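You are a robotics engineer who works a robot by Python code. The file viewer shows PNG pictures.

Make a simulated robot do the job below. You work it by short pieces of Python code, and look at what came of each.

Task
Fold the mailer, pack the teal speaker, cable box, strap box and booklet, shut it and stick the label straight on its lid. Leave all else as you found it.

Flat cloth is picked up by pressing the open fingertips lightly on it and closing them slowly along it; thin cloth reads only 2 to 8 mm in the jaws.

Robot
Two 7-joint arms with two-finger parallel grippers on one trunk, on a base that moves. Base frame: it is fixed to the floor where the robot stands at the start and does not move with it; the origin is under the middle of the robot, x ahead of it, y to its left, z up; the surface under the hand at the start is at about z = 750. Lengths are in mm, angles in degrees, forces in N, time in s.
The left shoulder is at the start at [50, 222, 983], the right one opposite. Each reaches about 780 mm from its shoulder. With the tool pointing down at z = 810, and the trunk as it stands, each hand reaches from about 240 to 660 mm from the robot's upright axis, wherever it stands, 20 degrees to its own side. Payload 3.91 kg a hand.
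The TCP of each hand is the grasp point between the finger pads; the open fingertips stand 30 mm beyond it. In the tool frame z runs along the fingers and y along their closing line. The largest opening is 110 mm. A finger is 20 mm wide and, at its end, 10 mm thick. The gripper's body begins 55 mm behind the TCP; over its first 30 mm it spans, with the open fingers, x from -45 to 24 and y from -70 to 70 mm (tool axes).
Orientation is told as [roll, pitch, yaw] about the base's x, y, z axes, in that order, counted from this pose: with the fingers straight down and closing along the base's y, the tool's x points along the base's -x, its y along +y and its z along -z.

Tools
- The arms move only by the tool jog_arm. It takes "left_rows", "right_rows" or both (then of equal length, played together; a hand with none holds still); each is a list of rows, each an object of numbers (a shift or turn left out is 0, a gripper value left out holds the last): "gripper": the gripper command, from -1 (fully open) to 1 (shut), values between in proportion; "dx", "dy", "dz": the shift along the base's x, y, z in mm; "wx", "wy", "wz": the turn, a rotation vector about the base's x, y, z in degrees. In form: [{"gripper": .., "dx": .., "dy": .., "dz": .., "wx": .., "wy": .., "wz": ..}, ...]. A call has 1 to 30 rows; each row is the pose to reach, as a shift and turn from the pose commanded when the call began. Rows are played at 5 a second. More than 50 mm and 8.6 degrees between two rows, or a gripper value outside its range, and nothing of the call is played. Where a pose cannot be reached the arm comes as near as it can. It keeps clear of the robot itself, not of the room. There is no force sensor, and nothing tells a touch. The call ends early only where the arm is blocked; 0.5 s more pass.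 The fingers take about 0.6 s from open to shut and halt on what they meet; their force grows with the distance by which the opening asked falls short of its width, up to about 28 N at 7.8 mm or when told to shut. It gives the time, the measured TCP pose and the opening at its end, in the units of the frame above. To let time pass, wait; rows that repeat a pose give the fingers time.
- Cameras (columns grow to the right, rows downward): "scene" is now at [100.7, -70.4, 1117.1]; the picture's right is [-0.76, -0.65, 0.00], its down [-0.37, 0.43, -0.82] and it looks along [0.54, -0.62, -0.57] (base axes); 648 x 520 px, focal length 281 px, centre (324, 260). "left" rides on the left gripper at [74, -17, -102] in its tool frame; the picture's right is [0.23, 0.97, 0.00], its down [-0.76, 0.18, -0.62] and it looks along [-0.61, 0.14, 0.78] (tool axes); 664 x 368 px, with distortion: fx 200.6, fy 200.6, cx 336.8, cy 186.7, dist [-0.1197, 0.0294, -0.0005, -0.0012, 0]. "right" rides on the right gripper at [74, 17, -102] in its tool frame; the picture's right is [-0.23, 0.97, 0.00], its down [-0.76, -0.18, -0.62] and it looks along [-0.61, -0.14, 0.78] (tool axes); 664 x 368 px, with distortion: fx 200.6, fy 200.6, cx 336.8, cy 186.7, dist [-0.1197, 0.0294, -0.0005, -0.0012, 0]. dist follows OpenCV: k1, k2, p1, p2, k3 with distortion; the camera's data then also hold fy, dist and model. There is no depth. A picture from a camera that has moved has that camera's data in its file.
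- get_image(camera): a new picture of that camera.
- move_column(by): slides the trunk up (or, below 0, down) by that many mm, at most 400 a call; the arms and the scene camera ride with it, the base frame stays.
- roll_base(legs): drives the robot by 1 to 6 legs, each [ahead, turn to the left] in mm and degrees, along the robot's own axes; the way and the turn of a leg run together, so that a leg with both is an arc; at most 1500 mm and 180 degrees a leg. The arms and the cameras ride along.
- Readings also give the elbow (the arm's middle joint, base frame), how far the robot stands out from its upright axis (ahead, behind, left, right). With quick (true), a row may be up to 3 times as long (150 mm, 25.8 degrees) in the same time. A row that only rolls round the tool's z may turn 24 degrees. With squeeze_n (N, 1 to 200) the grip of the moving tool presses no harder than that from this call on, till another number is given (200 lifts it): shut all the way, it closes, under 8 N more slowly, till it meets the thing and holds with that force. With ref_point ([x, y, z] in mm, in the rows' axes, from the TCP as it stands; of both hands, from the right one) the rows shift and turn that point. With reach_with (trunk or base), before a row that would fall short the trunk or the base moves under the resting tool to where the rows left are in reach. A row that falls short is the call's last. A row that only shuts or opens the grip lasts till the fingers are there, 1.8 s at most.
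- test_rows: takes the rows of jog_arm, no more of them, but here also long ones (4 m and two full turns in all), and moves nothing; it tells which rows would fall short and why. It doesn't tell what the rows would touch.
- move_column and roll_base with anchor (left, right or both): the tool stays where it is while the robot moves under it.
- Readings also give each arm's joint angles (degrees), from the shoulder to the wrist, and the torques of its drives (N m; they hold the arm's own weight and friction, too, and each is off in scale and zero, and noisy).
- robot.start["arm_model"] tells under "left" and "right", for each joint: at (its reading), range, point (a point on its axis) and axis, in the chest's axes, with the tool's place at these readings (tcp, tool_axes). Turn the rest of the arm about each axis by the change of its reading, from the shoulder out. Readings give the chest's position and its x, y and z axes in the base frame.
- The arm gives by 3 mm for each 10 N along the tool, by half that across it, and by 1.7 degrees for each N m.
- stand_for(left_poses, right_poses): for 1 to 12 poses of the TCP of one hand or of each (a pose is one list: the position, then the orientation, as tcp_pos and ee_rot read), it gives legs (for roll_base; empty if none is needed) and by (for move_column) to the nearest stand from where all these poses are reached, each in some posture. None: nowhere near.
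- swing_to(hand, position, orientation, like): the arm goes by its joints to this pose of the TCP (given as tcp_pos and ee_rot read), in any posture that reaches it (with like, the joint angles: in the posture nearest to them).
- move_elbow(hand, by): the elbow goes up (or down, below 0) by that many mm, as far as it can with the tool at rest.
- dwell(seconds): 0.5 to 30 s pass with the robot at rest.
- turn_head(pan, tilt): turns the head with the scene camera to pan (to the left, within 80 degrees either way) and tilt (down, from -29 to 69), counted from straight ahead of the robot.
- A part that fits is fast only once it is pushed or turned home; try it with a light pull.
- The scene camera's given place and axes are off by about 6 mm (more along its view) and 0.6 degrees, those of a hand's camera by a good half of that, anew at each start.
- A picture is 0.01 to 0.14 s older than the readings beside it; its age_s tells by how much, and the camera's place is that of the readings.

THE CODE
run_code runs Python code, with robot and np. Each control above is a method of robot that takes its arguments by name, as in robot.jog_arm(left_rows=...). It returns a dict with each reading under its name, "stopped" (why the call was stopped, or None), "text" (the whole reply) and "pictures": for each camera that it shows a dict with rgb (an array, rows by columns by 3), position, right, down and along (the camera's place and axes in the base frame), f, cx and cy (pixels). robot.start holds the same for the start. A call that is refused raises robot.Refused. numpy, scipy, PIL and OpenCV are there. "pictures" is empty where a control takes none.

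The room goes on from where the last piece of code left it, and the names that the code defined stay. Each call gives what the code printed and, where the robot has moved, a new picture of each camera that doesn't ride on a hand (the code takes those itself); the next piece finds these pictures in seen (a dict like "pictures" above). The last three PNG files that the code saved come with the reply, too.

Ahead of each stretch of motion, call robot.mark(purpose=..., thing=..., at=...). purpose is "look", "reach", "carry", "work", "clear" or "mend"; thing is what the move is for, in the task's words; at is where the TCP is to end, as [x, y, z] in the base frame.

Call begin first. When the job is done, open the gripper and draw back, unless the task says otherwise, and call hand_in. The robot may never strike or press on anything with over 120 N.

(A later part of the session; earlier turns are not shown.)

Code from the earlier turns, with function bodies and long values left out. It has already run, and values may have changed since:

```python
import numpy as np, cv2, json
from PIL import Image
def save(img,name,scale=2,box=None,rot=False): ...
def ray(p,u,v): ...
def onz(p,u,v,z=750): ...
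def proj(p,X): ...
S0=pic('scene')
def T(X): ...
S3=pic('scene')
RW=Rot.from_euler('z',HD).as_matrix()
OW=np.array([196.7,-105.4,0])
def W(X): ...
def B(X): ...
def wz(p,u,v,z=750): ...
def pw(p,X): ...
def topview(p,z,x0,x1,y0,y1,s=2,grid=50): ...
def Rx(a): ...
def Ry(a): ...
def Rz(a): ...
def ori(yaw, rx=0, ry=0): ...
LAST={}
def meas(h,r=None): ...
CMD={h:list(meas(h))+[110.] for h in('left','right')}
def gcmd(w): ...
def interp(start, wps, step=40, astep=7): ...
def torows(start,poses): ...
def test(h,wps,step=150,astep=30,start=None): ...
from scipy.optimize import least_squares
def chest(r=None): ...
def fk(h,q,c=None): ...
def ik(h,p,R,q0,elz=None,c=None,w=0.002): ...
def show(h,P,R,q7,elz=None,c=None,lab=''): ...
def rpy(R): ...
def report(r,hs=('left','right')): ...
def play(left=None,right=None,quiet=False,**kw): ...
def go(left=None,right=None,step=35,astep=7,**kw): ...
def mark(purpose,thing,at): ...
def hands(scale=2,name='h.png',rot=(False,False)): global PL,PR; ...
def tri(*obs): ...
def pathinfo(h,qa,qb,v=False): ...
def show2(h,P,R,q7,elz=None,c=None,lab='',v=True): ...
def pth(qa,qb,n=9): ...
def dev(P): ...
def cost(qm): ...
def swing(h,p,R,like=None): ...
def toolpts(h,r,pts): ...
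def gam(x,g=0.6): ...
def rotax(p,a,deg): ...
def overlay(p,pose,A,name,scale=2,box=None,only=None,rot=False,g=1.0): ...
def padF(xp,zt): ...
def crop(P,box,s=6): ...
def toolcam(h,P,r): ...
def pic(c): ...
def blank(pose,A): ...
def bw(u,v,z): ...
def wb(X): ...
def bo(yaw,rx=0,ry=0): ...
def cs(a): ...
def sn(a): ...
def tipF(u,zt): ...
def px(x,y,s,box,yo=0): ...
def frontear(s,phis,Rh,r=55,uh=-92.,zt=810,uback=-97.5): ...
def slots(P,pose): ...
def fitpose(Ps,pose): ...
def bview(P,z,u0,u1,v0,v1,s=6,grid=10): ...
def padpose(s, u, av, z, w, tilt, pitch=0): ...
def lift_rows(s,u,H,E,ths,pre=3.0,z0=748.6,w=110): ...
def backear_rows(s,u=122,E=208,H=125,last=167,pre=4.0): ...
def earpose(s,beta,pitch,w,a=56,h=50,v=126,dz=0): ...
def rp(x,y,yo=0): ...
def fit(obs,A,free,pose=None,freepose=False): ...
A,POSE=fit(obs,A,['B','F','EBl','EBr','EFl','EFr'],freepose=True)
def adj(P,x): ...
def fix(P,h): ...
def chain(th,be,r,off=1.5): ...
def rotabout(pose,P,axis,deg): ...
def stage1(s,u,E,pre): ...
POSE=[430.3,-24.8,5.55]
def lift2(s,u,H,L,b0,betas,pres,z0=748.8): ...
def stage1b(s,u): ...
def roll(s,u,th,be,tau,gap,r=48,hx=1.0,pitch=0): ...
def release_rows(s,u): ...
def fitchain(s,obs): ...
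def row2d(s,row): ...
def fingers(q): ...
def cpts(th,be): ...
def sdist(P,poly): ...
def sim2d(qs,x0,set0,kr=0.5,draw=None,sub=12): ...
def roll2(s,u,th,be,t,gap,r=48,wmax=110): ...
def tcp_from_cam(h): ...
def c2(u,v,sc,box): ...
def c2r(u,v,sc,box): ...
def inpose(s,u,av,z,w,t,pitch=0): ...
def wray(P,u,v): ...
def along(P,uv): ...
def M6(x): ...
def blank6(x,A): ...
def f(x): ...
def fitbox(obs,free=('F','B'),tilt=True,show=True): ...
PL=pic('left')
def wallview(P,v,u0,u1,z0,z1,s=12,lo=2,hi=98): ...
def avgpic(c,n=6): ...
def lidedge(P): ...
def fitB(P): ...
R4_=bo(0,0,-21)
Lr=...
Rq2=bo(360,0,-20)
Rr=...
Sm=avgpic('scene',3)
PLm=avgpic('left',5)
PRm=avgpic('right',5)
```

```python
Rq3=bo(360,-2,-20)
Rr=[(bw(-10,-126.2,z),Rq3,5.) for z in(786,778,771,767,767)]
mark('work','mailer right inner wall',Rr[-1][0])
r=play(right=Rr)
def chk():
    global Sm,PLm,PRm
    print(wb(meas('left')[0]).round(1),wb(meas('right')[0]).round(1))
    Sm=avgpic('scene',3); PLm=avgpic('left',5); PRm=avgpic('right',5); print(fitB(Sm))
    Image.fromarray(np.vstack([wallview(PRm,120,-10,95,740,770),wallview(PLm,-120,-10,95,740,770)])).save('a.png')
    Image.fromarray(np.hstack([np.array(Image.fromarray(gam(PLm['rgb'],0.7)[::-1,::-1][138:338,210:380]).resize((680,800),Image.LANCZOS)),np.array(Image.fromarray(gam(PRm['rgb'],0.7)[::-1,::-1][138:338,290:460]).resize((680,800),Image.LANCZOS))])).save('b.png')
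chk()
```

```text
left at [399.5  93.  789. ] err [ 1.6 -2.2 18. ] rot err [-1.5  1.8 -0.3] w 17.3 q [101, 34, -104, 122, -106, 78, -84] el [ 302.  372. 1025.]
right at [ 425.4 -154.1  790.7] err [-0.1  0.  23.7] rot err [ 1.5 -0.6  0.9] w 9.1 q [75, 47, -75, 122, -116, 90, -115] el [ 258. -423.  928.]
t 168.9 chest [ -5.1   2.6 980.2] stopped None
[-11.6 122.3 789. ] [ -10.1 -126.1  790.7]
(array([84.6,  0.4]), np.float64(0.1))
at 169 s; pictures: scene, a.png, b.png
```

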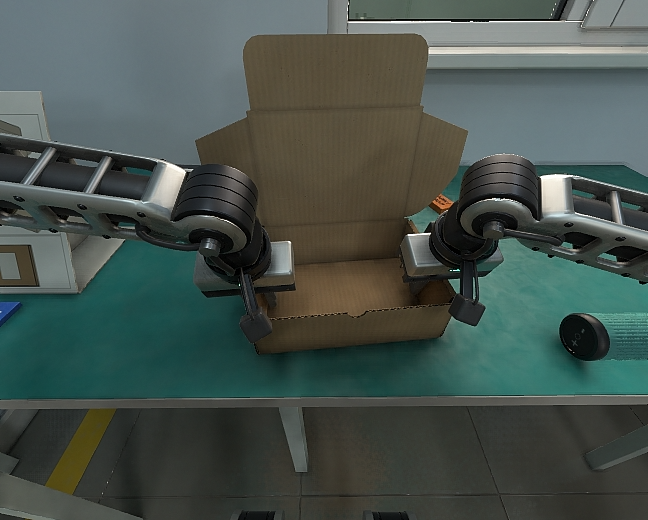

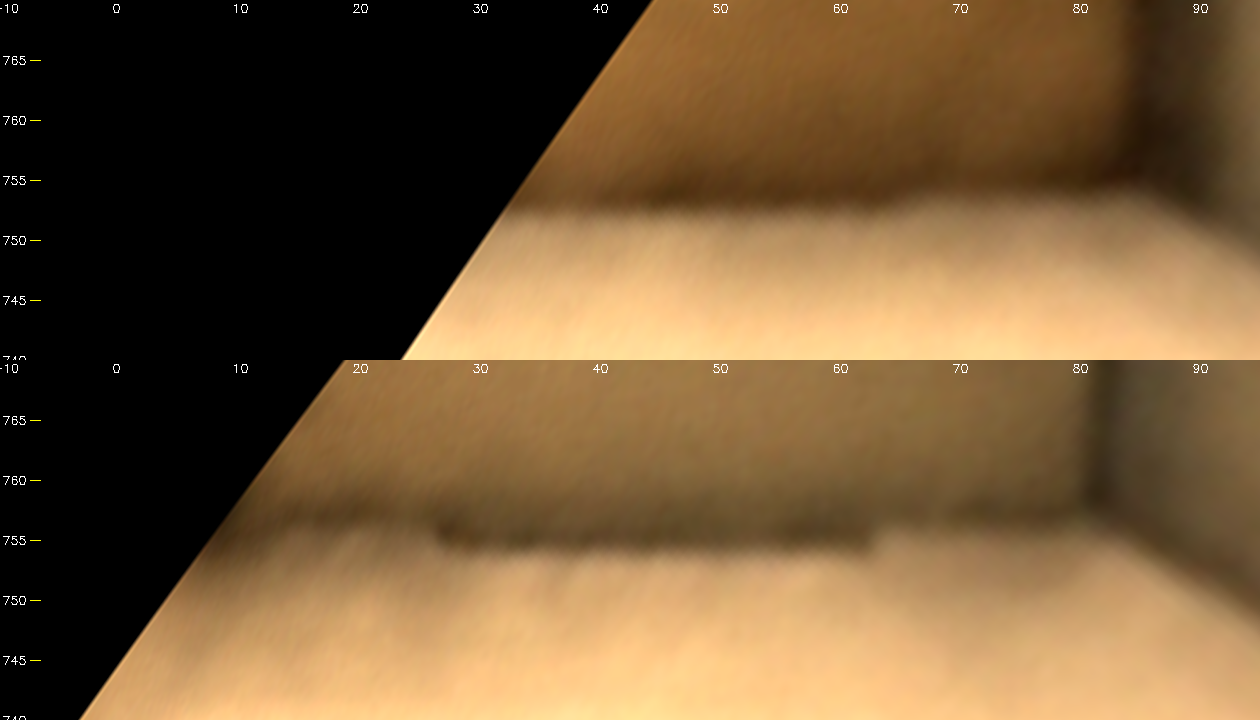

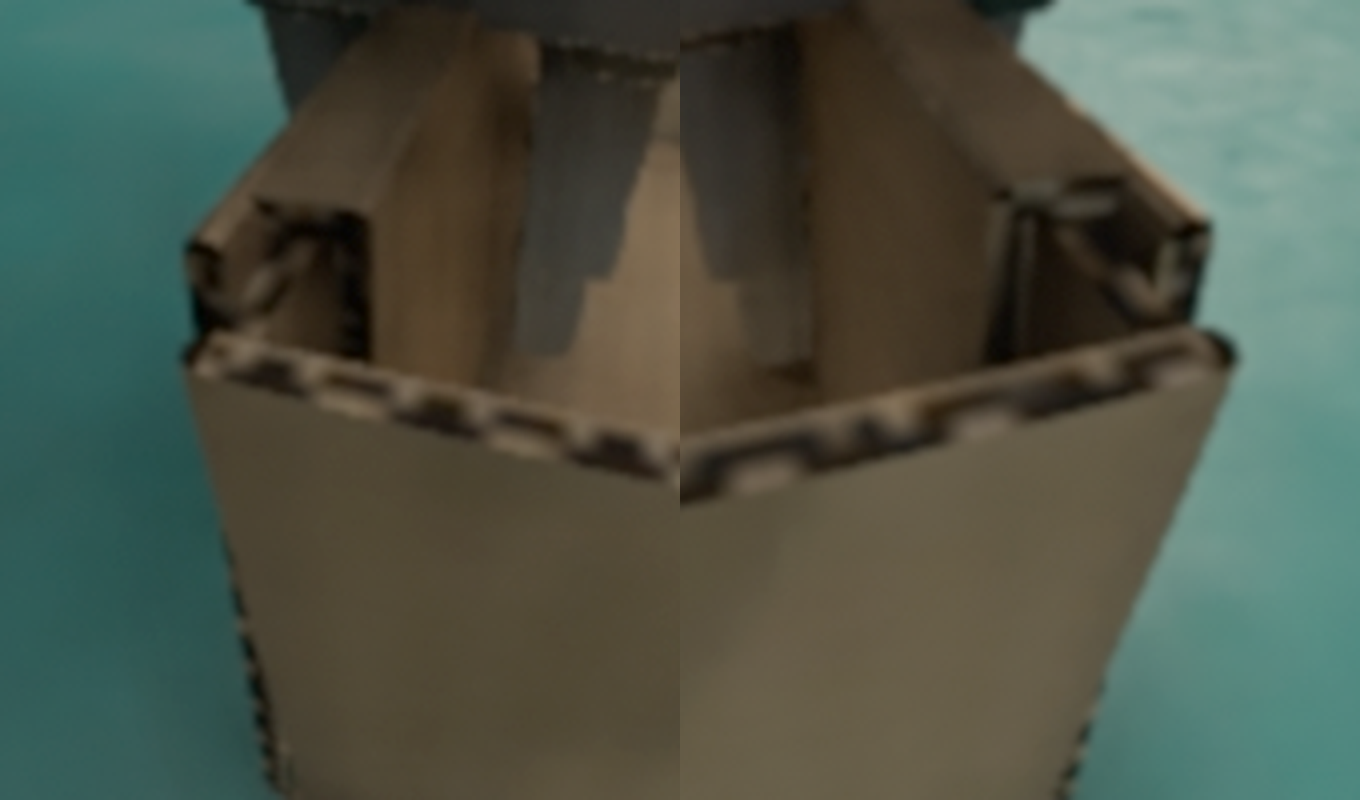

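```python
Rr=[(bw(-10,-126.2,772),bo(360,-1,-20),17.),(bw(-10,-126.2,771),Rq2,17.),(bw(-10,-126.2,770),Rq2,17.),(bw(-10,-126.2,770),Rq2,17.),(bw(-10,-126.2,783),Rq2,20.),(bw(-10,-126.2,798),Rq2,24.),(bw(-10,-126.2,803),Rq2,24.)]
Lr=[(bw(-13,124,773),R4_,17.)]*4+[(bw(-12,123.5,784),bo(0,0,-20),20.),(bw(-12,123.5,798),bo(0,0,-20),24.),(bw(-12,123.5,803),bo(0,0,-20),24.)]
mark('work','mailer inner walls',Rr[-1][0])
r=play(left=Lr,right=Rr)
chk()
```

```text
left at [400.3  94.3 803.3] err [1.3 0.1 0.3] rot err [-0.3  0.2 -0.4] w 24.2 q [104, 33, -104, 122, -104, 80, -84] el [ 300.  368. 1040.]
right at [ 425.6 -153.4  802.4] err [ 0.1  0.7 -0.6] rot err [-0.1 -0.  -0.2] w 24.2 q [77, 47, -75, 122, -114, 91, -114] el [ 259. -427.  940.]
t 171.4 chest [ -1.    1.2 983.4] stopped None
[-10.7 123.5 803.3] [  -9.8 -125.5  802.4]
(array([84.6,  0.4]), np.float64(0.2))
at 171 s; pictures: scene, a.png, b.png
```

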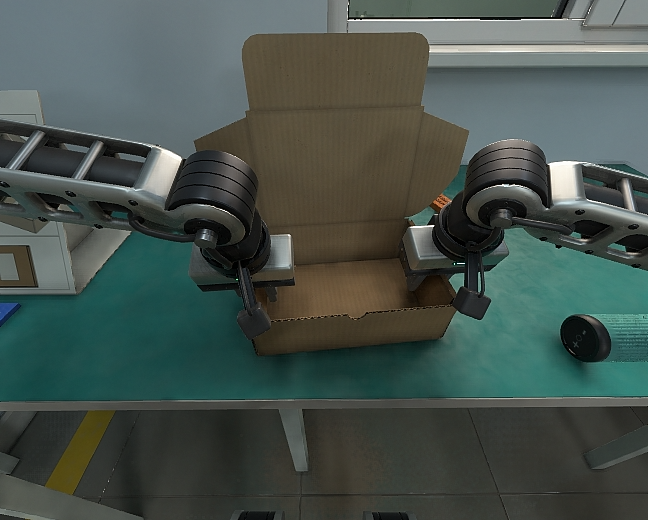

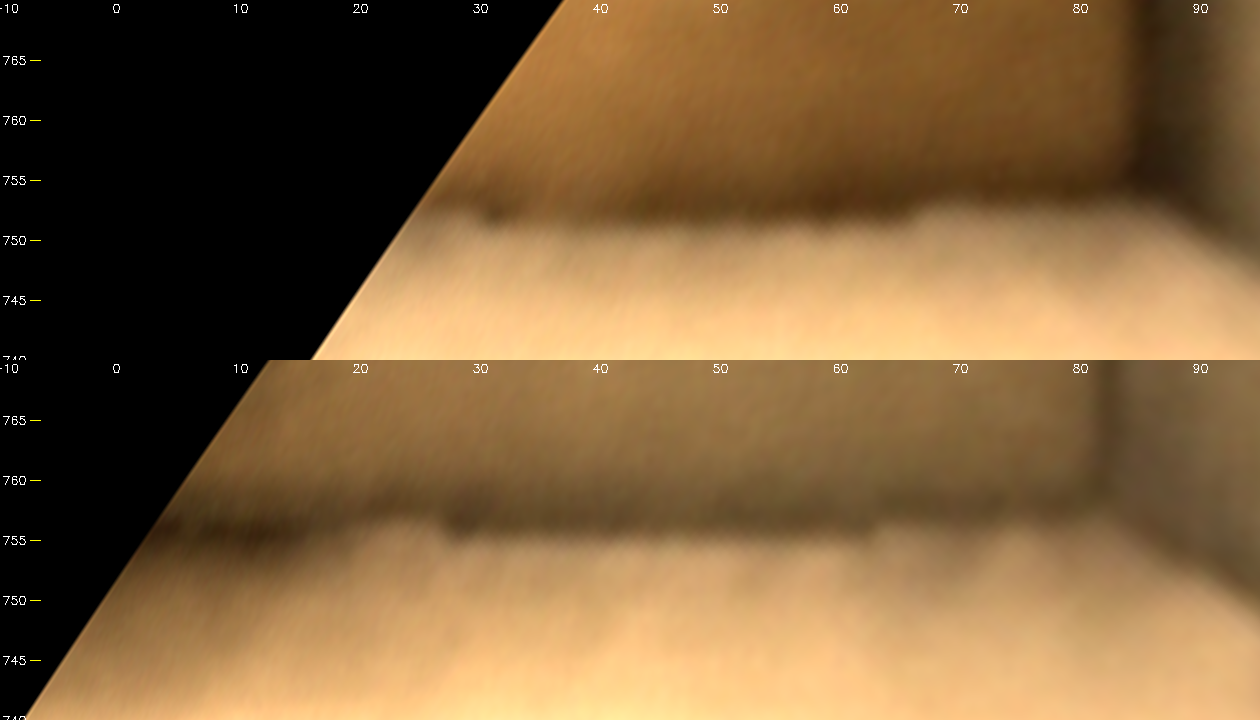

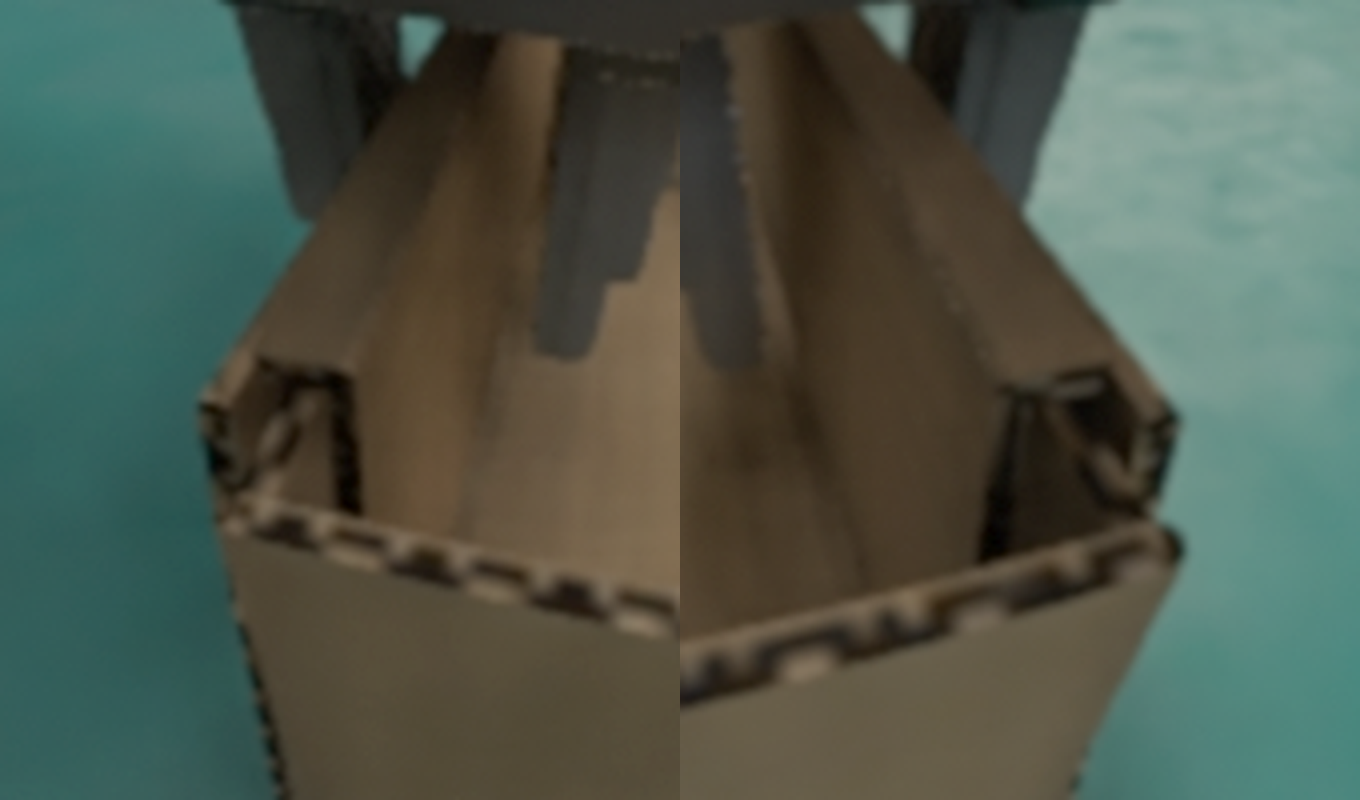

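```python
S=pic('scene')
print(tri((S3,330/2,152/2),(S0,316/2,233/2),(S,37.7,90.5)), tri((S3,338/2,495/2),(S0,316/2,497/2),(S,76,294)))
spk=np.array([335.5,-428,780.7]); Rs=ori(270.7)
Rw=[(bw(-16,-126,885),bo(355,0,-16),40.),(np.array([385,-290,900.]),ori(315,0,-8),70.),(spk+[0,0,85],Rs,90.)]
print(test('right',Rw+[(spk+[0,0,20],Rs,90.),(spk+[0,0,125],Rs,90.),(bw(20,-3,905),bo(270,0,-20),90.),(bw(32,-3,802.5),bo(270,0,-20),90.)]))
cab=np.array([362,695,760.])
Lw=[(bw(-18,124,885),bo(8,0,-16),40.),(np.array([345,420,900.]),ori(40,0,-5),60.),(np.array([340,660,880.]),ori(66,0,0),70.)]
print(test('left',Lw+[(np.array([362,695,785.]),ori(66,0,0),70.)]))
q=np.array(LAST['r']['left_joint angles'],float)
for p,R,w in interp(CMD['left'],Lw+[(np.array([362,695,785.]),ori(66,0,0),70.)],100,20):
    q,e,el=ik('left',p,R,q); print(p.round(0),q.round(0),round(e,1),el.round(0),fk('left',q)[2][5].round(0))
```

```text
(array([ 575. ,  397.2, 1014.9]), [0.7, 0.4, 0.3]) (array([428.8, 397.8, 755.7]), [1.2, 2.2, 2.1])
every row is in reach
every row is in reach
[393.  94. 885.] [111.  34. -96. 119. -87.  87. -82.] 0.0 [ 290.  373. 1076.] [ 341.   89. 1068.]
[381. 176. 889.] [113.  51. -96. 125. -85.  89. -86.] 0.0 [ 238.  441. 1060.] [ 338.  170. 1074.]
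[369. 257. 892.] [114.  67. -96. 126. -83.  93. -94.] 0.0 [ 175.  489. 1037.] [ 335.  252. 1079.]
[357. 339. 896.] [ 115.   80.  -96.  122.  -82.   99. -104.] 0.0 [ 116.  513. 1012.] [ 332.  336. 1085.]
[345. 420. 900.] [ 116.   88.  -95.  113.  -83.  104. -115.] 0.0 [ 75. 520. 994.] [ 328.  420. 1089.]
[343. 500. 893.] [ 115.   91.  -96.  100.  -88.  106. -123.] 0.0 [ 61. 522. 987.] [ 332.  499. 1083.]
[342. 580. 887.] [ 114.   90.  -96.   83.  -93.  106. -131.] 0.0 [ 67. 521. 989.] [ 336.  579. 1077.]
[340. 660. 880.] [ 113.   84.  -98.   58.  -96.  104. -141.] 0.0 [  99.  517. 1002.] [ 340.  660. 1070.]
[351. 678. 832.] [ 106.   81. -101.   51.  -91.   95. -145.] 0.0 [114. 514. 998.] [ 351.  677. 1022.]
[362. 695. 785.] [  96.   75. -102.   39.  -84.   87. -151.] 0.0 [144. 506. 988.] [362. 695. 975.]
at 171 s; pictures: scene
```

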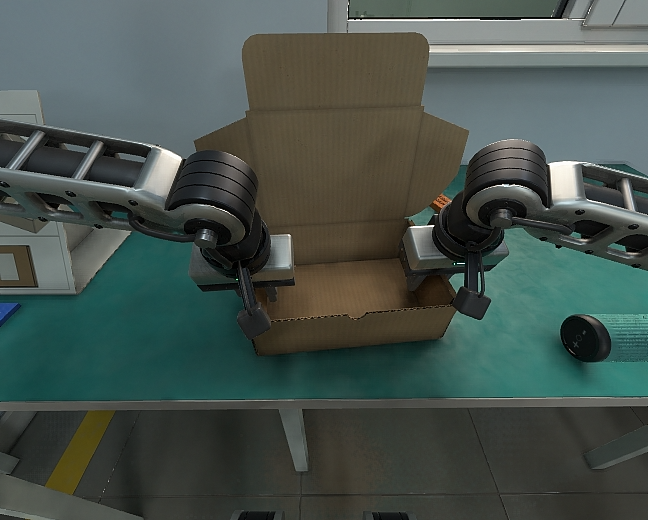

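```python
mark('reach','teal speaker',spk+[0,0,85])
Lw[-1]=(np.array([350,675,865.]),ori(66,0,0),70.)
Rr=interp(CMD['right'],Rw,40,7.5); Lr=interp(CMD['left'],Lw,44,7.5); print(len(Rr),len(Lr))
r=play(left=Lr,right=Rr)
S=pic('scene'); PL=pic('left'); PR=pic('right')
overlay(S,POSE,A,'so.png',5,box=(230,200,480,370),g=0.8)
save(PR['rgb'],'r.png',2,rot=True); save(PL['rgb'],'l.png',2,rot=True)
```

```text
16 16
left at [348.6 674.8 862.4] err [-1.4 -0.2 -2.6] rot err [-0.3 -0.1 -0.2] w 70.4 q [106, 81, -95, 51, -95, 100, -145] el [ 114.  512. 1004.]
right at [ 334.8 -426.9  865.2] err [-0.7  1.1 -0.5] rot err [0.  0.  0.2] w 90.4 q [76, 90, -62, 112, -85, 103, -68] el [  65. -519.  988.]
t 175.8 chest [ -1.8   2.5 984.6] stopped None
at 176 s; pictures: scene, so.png, r.png, l.png
```

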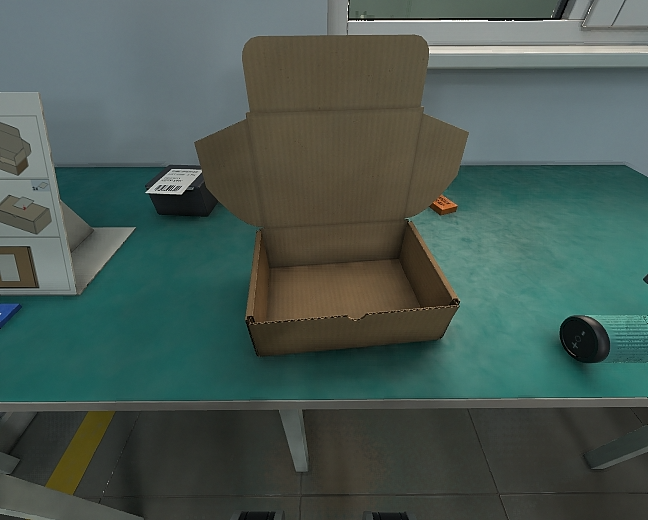

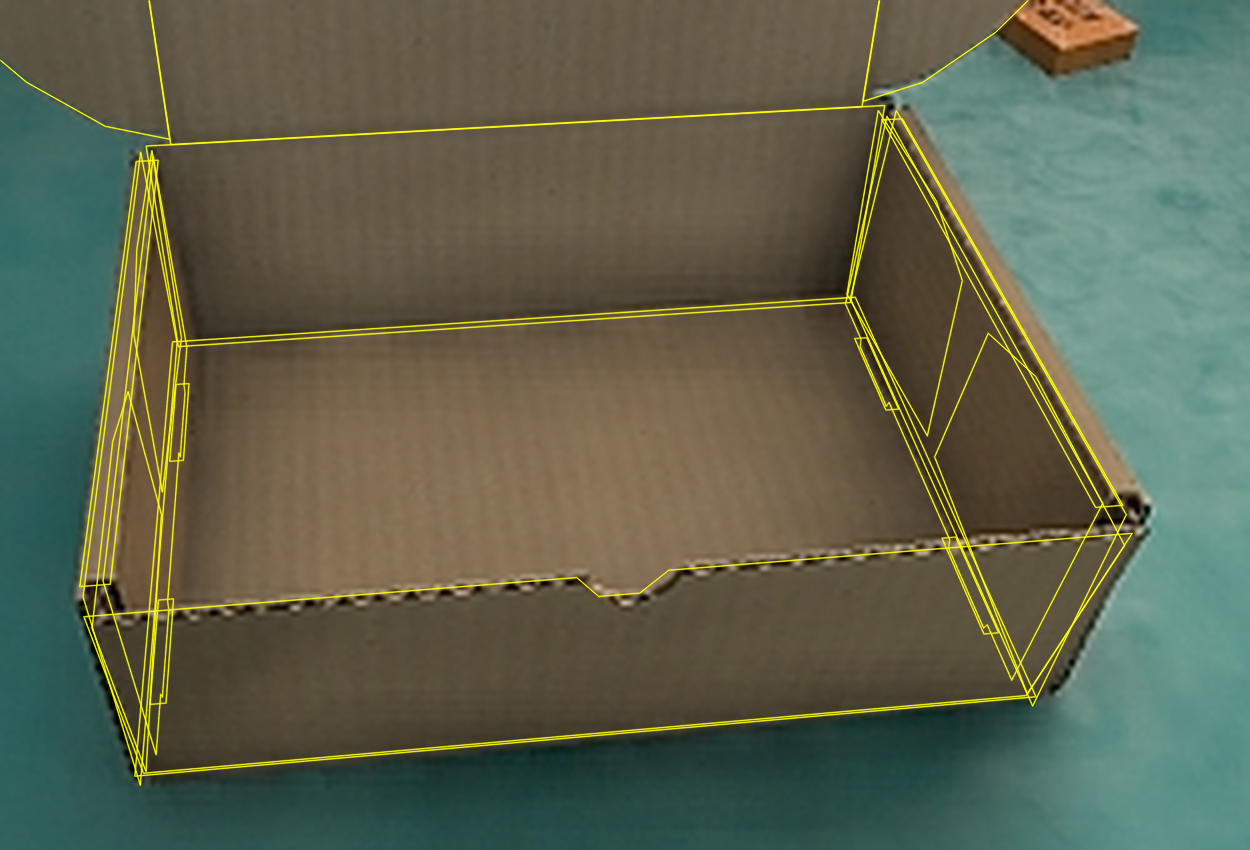

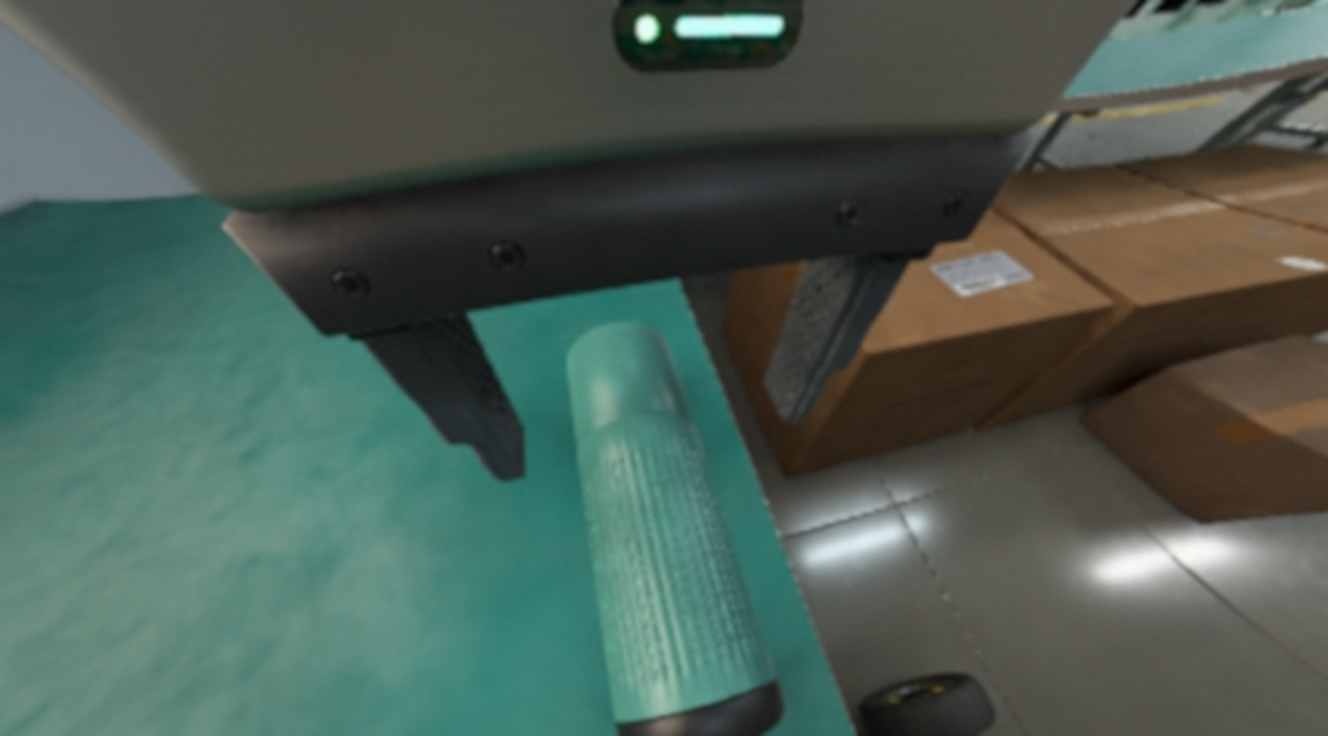

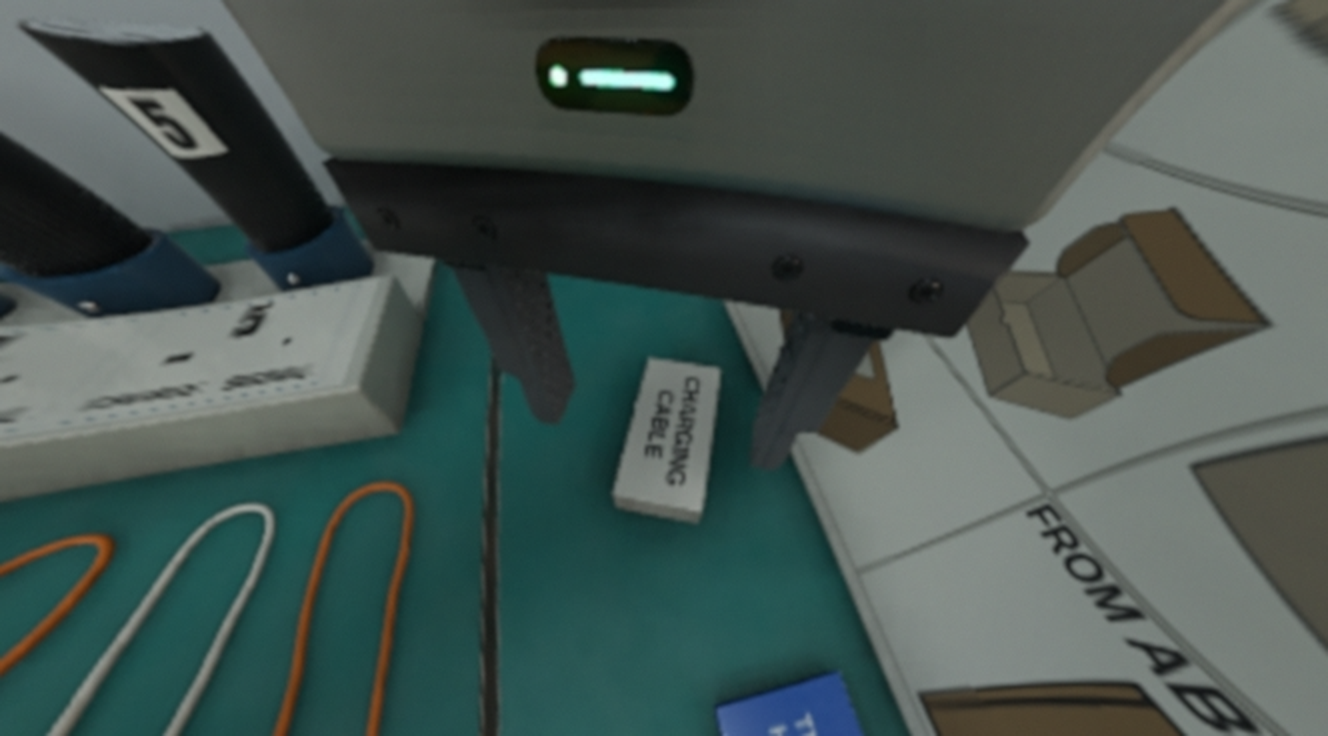

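```python
fb=(0,0,664,368)
sil=[(S,c2(420,160,10,(548,299.3))),(S,c2(520,641,10,(548,299.3))),(PR,c2r(580,480,2,fb)),(PR,c2r(597,600,2,fb)),(PR,c2r(614,715,2,fb)),(PR,c2r(710,470,2,fb)),(PR,c2r(745,590,2,fb)),(PR,c2r(773,675,2,fb))][2:]
def f(x):
    c=np.array([x[0],-430,750.2+x[2]]); a=np.array([sn(x[1]),cs(x[1]),0]); e=[]
    for P,uv in sil:
        o,d=wray(P,*uv); n=np.cross(d,a); n/=np.linalg.norm(n); e.append(abs((o-c)@n)-x[2])
    return e
so=least_squares(f,[345,0,32]); print(so.x,so.fun.round(1))
# cable box
def fitblock(obs,x0):
    def pts(x):
        return {k:np.array([x[0],x[1],0])+Rz(x[2])@np.array([a*x[3]/2,b*x[4]/2,750.2+c*x[5]]) for k,(a,b,c) in dict(nl=(-1,1,1),nr=(-1,-1,1),fl=(1,1,1),fr=(1,-1,1),nl0=(-1,1,0),nr0=(-1,-1,0),fl0=(1,1,0),fr0=(1,-1,0)).items()}
    so=least_squares(lambda x:np.concatenate([pw(P,pts(x)[k])[0]-np.array(uv) for P,k,uv in obs]),x0); print(so.x.round(1),so.fun.round(1)); return so.x
save(PL['rgb'],'l.png',8,box=(290,95,370,200),rot=True)
PLcab=PL
b1=(230,200)
x=fitbox([(S,'F',3,c2(581,578,5,b1)),(S,'F',6,c2(673,571,5,b1)),(S,'F',1,c2(146,776,5,b1)),(S,'F',2,c2(90,619,5,b1)),(S,'F',7,c2(1136,533,5,b1)),(S,'floor',2,c2(190,340,5,b1))][:5],free=('F',),tilt=False)
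Image.fromarray(bview(S,838,-110,110,-145,145,4,20)).save('a.png')
```

```text
[ 3.37656711e+02 -9.18787471e-04  2.98105654e+01] [ 0.5 -0.1 -0.3  0.7 -0.6 -0.1]
[422.4  -28.47   5.83   0.    84.37] [ 0.1  0.   0.1 -0.1  0.1 -0.  -0.4 -0.   0.1 -0.1  0. ]
at 176 s; pictures: l.png, a.png
```

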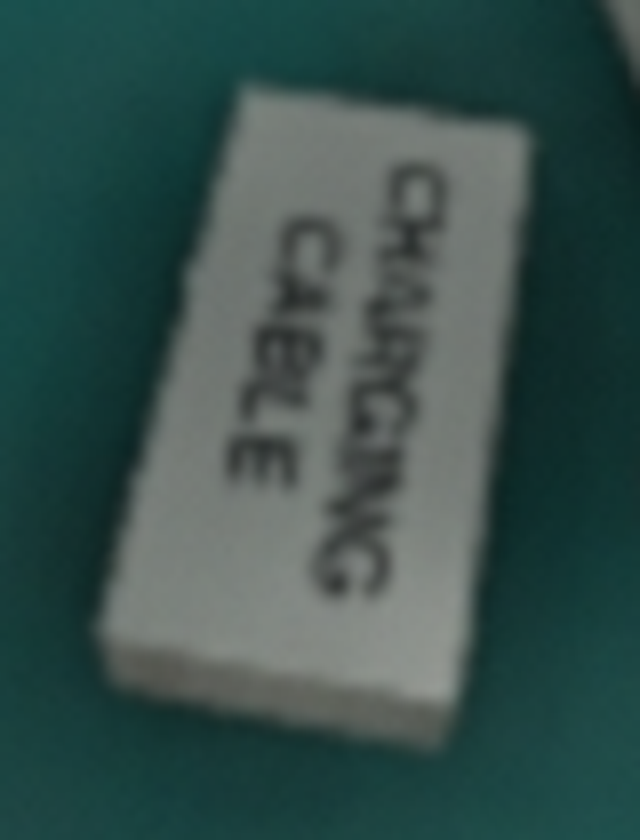

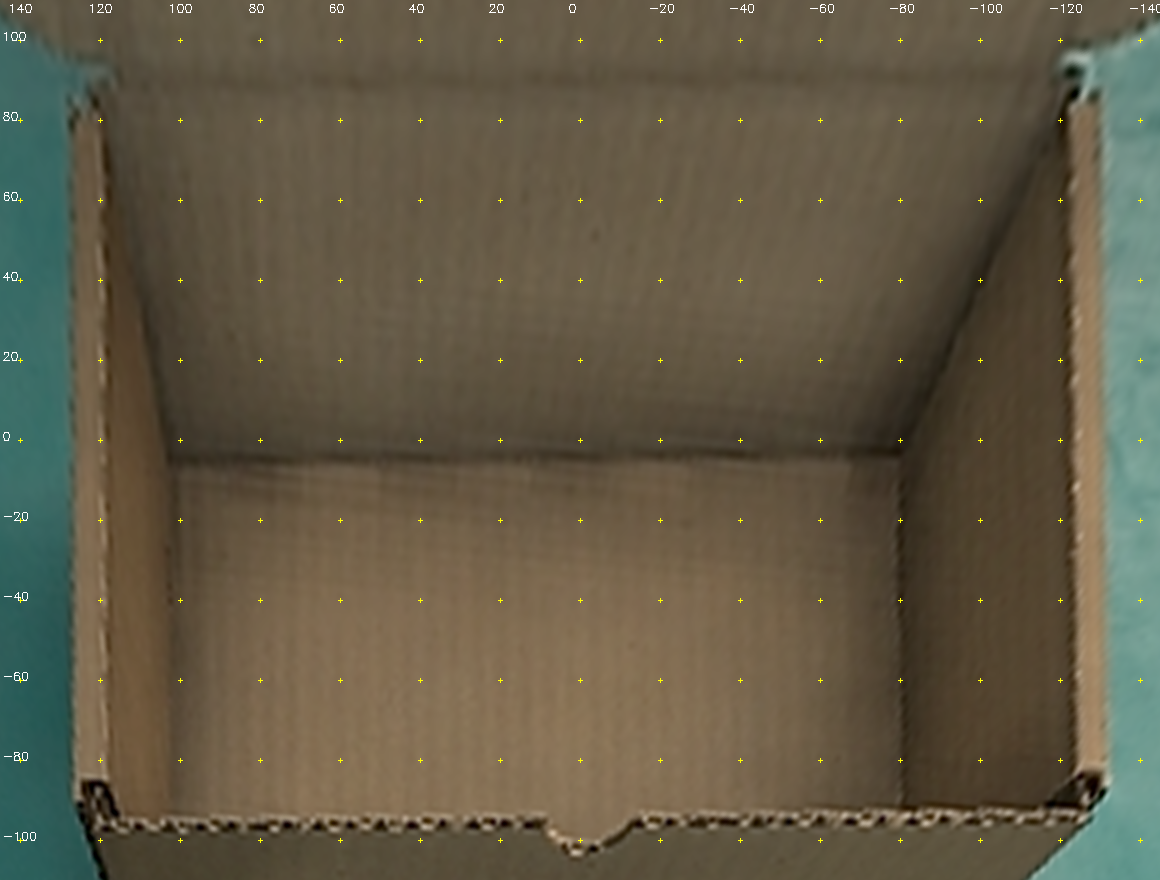

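```python
POSE[:3]=[422.4,-29.5,5.95]; A.update(F=84.4,B=84.6)
bb=(290,95,370,200)
CAB=fitblock([(PL,'fl',c2r(240,84,8,bb)),(PL,'fr',c2r(533,127,8,bb)),(PL,'nl',c2r(97,634,8,bb)),(PL,'nr',c2r(458,706,8,bb)),(PL,'nl0',c2r(110,687,8,bb)),(PL,'nr0',c2r(441,753,8,bb))],[362,695,66,80,38,20])
spk=np.array([337.2,-428,780.2]); Rs=ori(270.2)
g0=spk+[0,0,19]
mark('reach','teal speaker',g0)
r=go(right=[(spk+[0,0,45],Rs,82.),(g0,Rs,76.),(g0,Rs,0.,1)],step=25)
PR=pic('right'); save(PR['rgb'],'r.png',2,rot=True)
```

```text
[363.1 703.8  67.8  89.6  45.1  20.4] [-0.3  0.1  0.3 -0.1  0.1 -0.  -0.   0.1  0.1 -0.  -0.2 -0. ]
left at [348.8 674.7 862.4] err [-1.2 -0.3 -2.6] rot err [-0.3 -0.1 -0.2] w 70.4 q [106, 81, -95, 51, -95, 100, -145] el [ 114.  512. 1004.]
right at [ 335.2 -429.1  799.9] err [-2.  -1.1  0.7] rot err [0.1 0.  0.2] w 60.3 q [69, 91, -68, 113, -89, 90, -68] el [  57. -519.  986.]
t 177.9 chest [ -1.7   2.5 984.6] stopped None
at 178 s; pictures: scene, r.png
```

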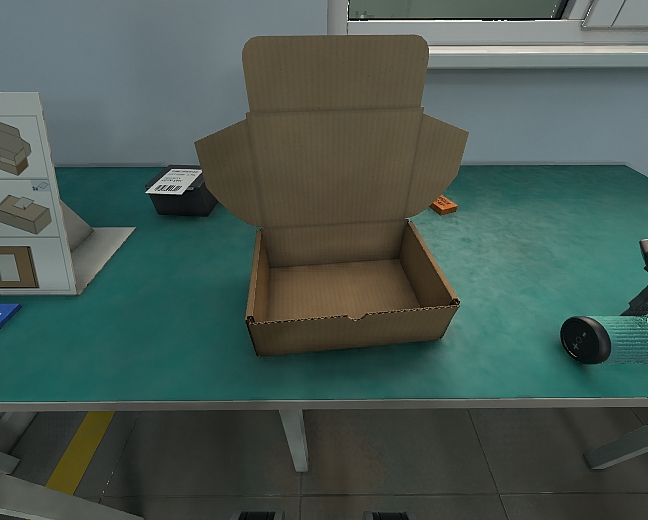

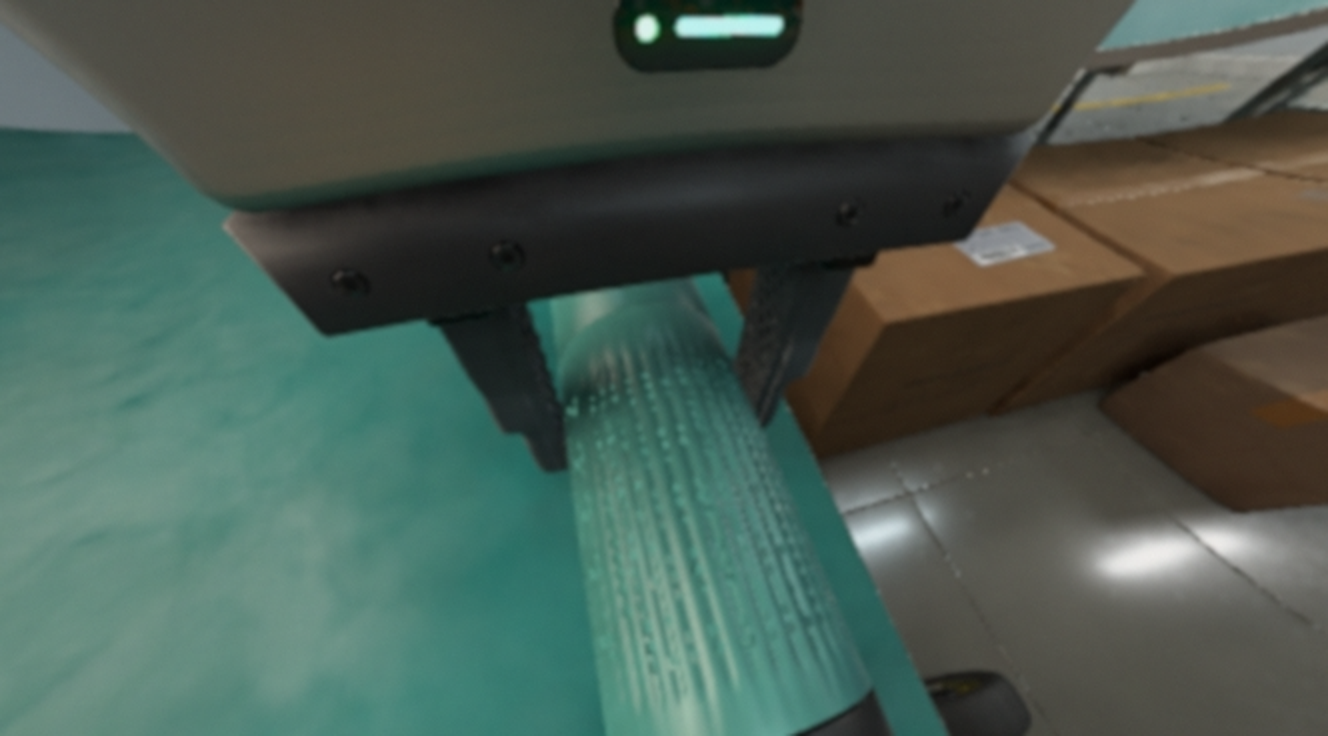

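```python
Rpl=bo(270,0,-20); cen=bw(39,-4,783.4); tcp_pl=cen-Rpl[:,2]*19.7
mark('carry','teal speaker',tcp_pl)
r=go(right=[(g0+[0,0,15],Rs,0.,1),(np.array([340,-410,860.]),ori(270.5,0,-3),0.),(np.array([360,-330,903.]),ori(272,0,-8),0.),(bw(5,-110,908),bo(270,0,-17),0.),(bw(22,-4,890),Rpl,0.)],step=38)
S=pic('scene'); PR=pic('right'); save(S['rgb'],'s.png',4,box=(200,100,500,370)); save(PR['rgb'],'r.png',2,rot=True)
```

```text
left at [349.9 674.3 862.8] err [-0.1 -0.7 -2.2] rot err [-0.3 -0.1 -0.2] w 70.4 q [112, 80, -101, 50, -94, 100, -144] el [ 116.  512. 1003.]
right at [446.9 -30.  889.3] err [ 2.2  1.2 -0.7] rot err [ 0.  -0.1 -0.1] w 60.3 q [92, 22, -76, 104, -104, 99, -16] el [ 335. -310.  994.]
t 181.4 chest [-3.100e+00  8.000e-01  9.817e+02] stopped None
at 181 s; pictures: scene, s.png, r.png
```

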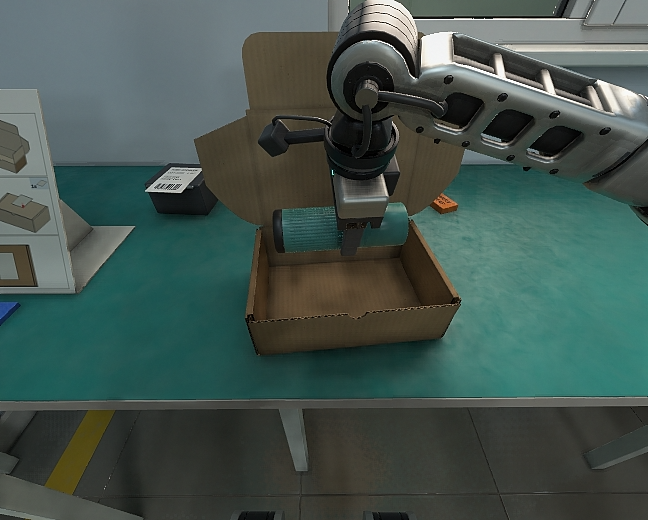

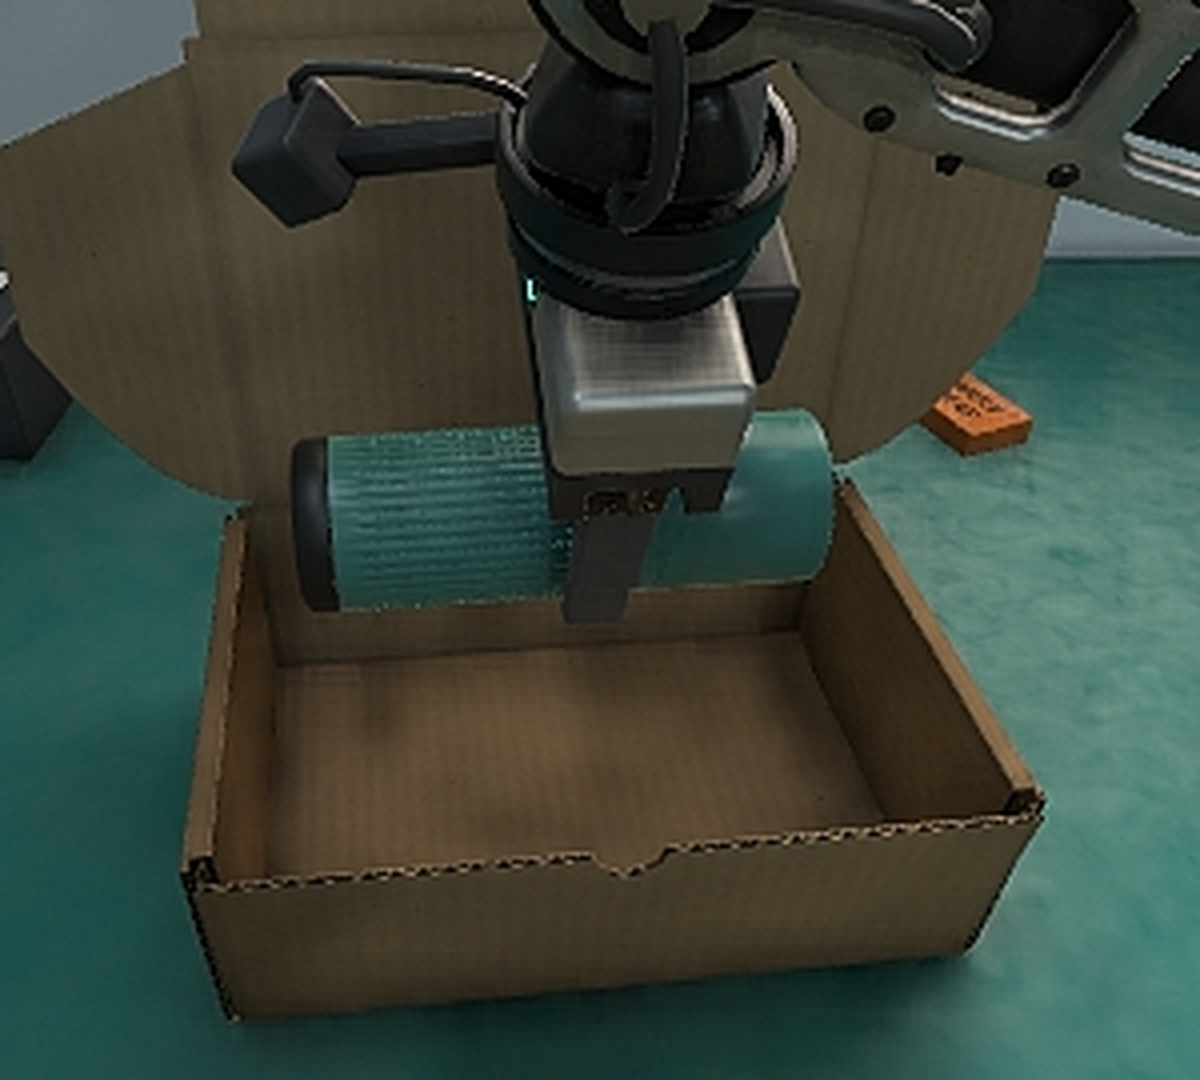

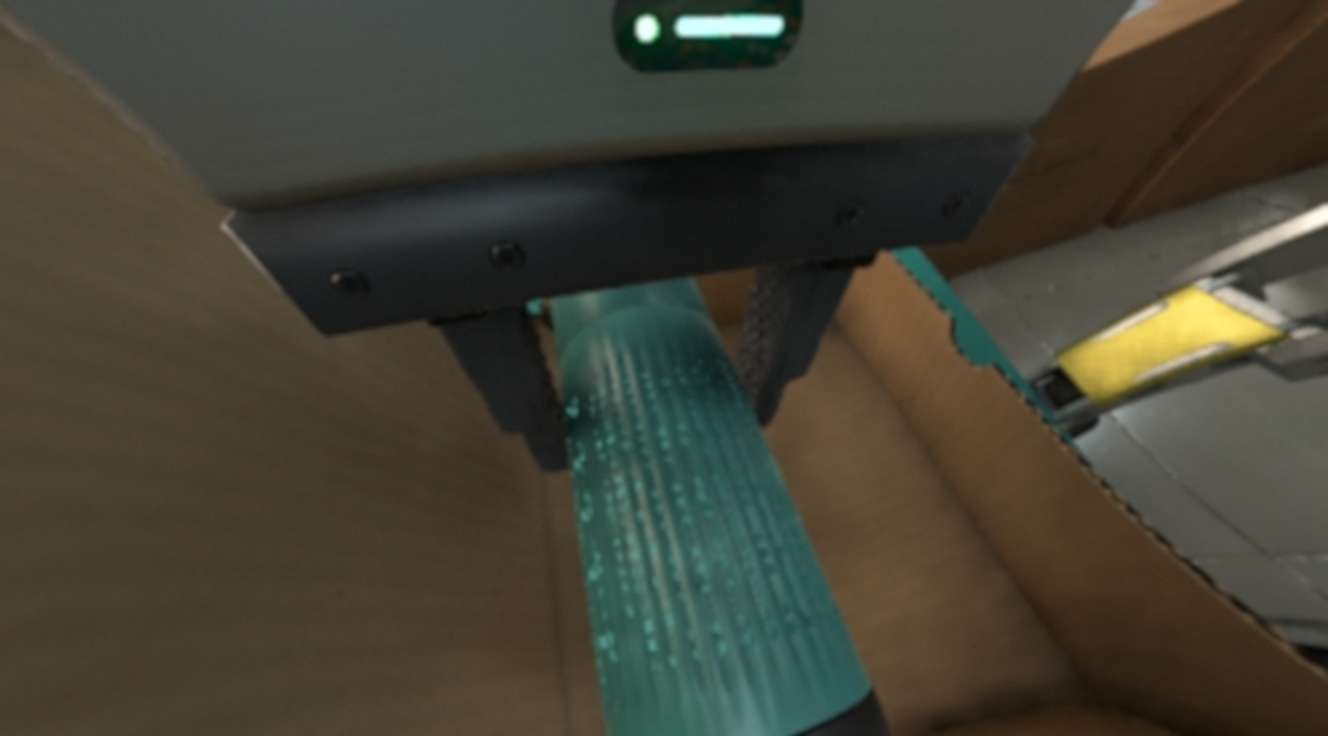

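```python
tp=tcp_pl+(bw(-1.5,-1,0)-bw(0,0,0))
mark('carry','teal speaker',tp)
r=go(right=[(bw(29,-5,835),Rpl,0.),(tp+[0,0,6],Rpl,0.),(tp+[0,0,-0.5],Rpl,0.,1),(tp+[0,0,-0.5],Rpl,68.,1)],step=28)
print(wb(meas('right')[0]))
PR=pic('right'); save(PR['rgb'],'r.png',2,rot=True)
```

```text
left at [349.8 674.5 862.7] err [-0.2 -0.5 -2.3] rot err [-0.3 -0.1 -0.2] w 70.4 q [112, 80, -101, 50, -94, 100, -145] el [ 116.  512. 1003.]
right at [453.6 -30.  800.6] err [ 0.1  1.3 -0.8] rot err [0.1 0.  0. ] w 68.0 q [83, 23, -83, 105, -114, 91, -16] el [ 326. -318.  949.]
t 183.0 chest [ -3.3   1.  981.7] stopped None
[ 30.95814082  -3.721271   800.6       ]
at 183 s; pictures: scene, r.png
```

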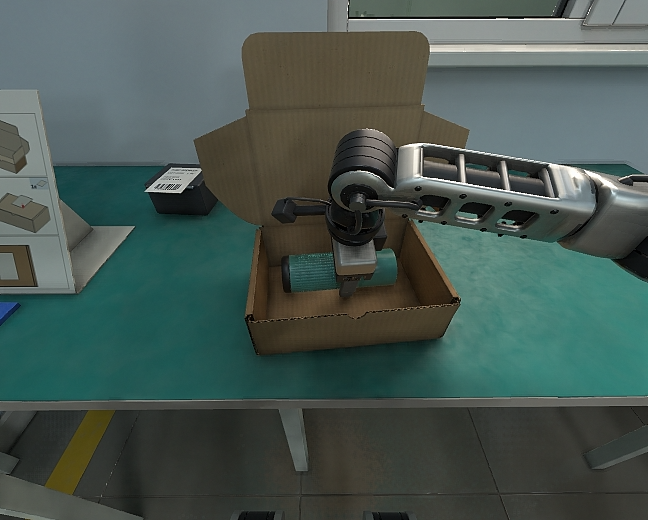

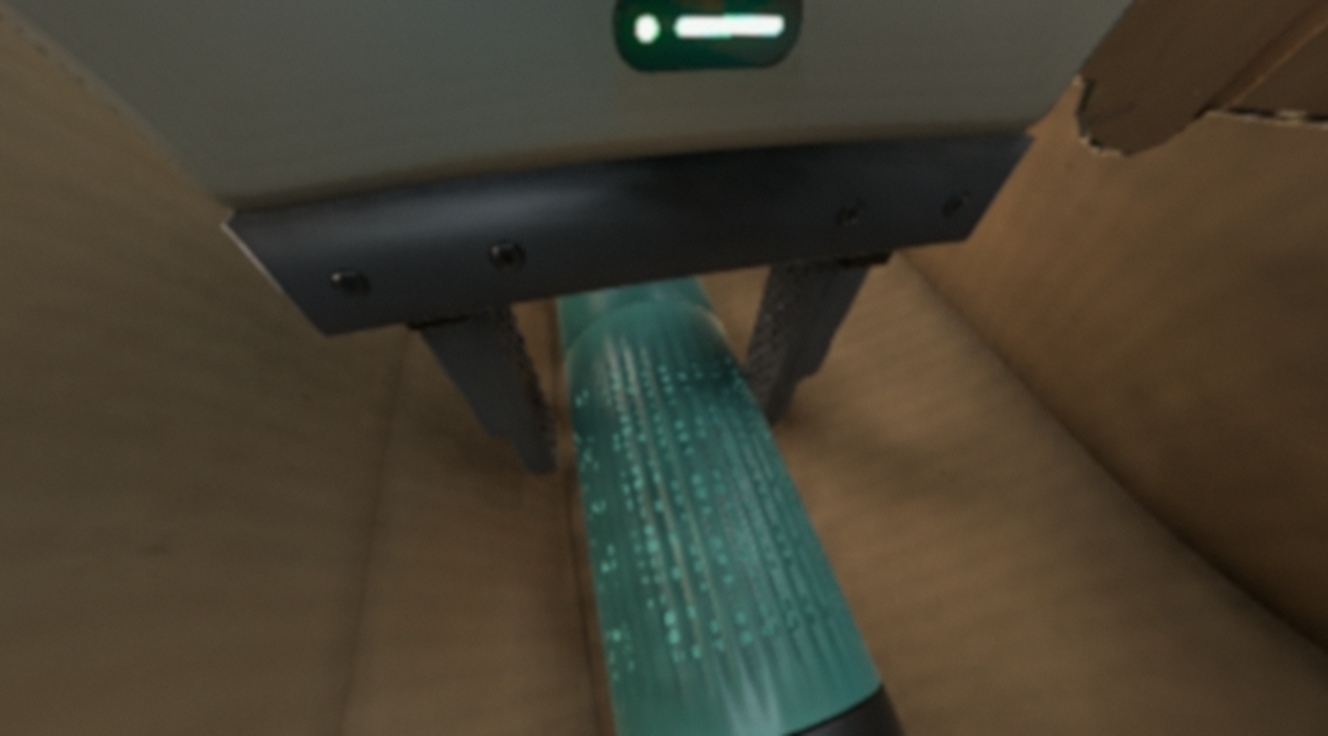

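```python
def orip(yaw,pitch,flip=False):  # pitch about the closing axis, fingers pointing along heading yaw
    return Rz(yaw)@ori(180 if flip else 0,0,-pitch)
sb=np.array([718,-274,750.2]); dsb=Rz(21)@np.array([1.,0,0])
out=[(tp-Rpl[:,2]*50,Rpl,70.),(bw(5,-40,900),bo(275,0,-18),70.)]
for flip in(False,True):
  for pitch in(22,28,35):
    Rg=orip(21,pitch,flip); tip=sb-8*dsb+[0,0,6]; g=tip-30*Rg[:,2]
    mid=(np.array([470,-300,900.]),ori(235 if flip else 325,0,-22),70.)
    print(flip,pitch,test('right',out+[mid,(g+[-25,-10,70],Rg,70.),(g,Rg,70.)],60,12)[:230])
```

```text
False 22 right hand would fall short: row 12, 13, 14 (row 12: joint 7 at its end (1 is at the shoulder); short by 36.0 mm and 10.0 degrees; no clear posture reaches the last pose from here; it does with the base 100.0 mm ahead and 0.0 to t
False 28 right hand would fall short: row 12, 13, 14 (row 12: joint 7 at its end (1 is at the shoulder); short by 29.0 mm and 8.0 degrees; another posture of the arm reaches the last pose; with reach_with the robot looks for a place from w
False 35 right hand would fall short: row 12, 13, 14 (row 12: joint 7 at its end (1 is at the shoulder); short by 22.0 mm and 6.0 degrees; another posture of the arm reaches the last pose; with reach_with the robot looks for a place from w
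True 22 right hand would fall short: row 13 (row 13: the arm is stretched; short by 18.0 mm and 0.0 degrees; no clear posture reaches the last pose from here; it does with the base 100.0 mm ahead and 0.0 to the left; it does with the tool
True 28 every row is in reach
True 35 every row is in reach
at 183 s; pictures: scene
```

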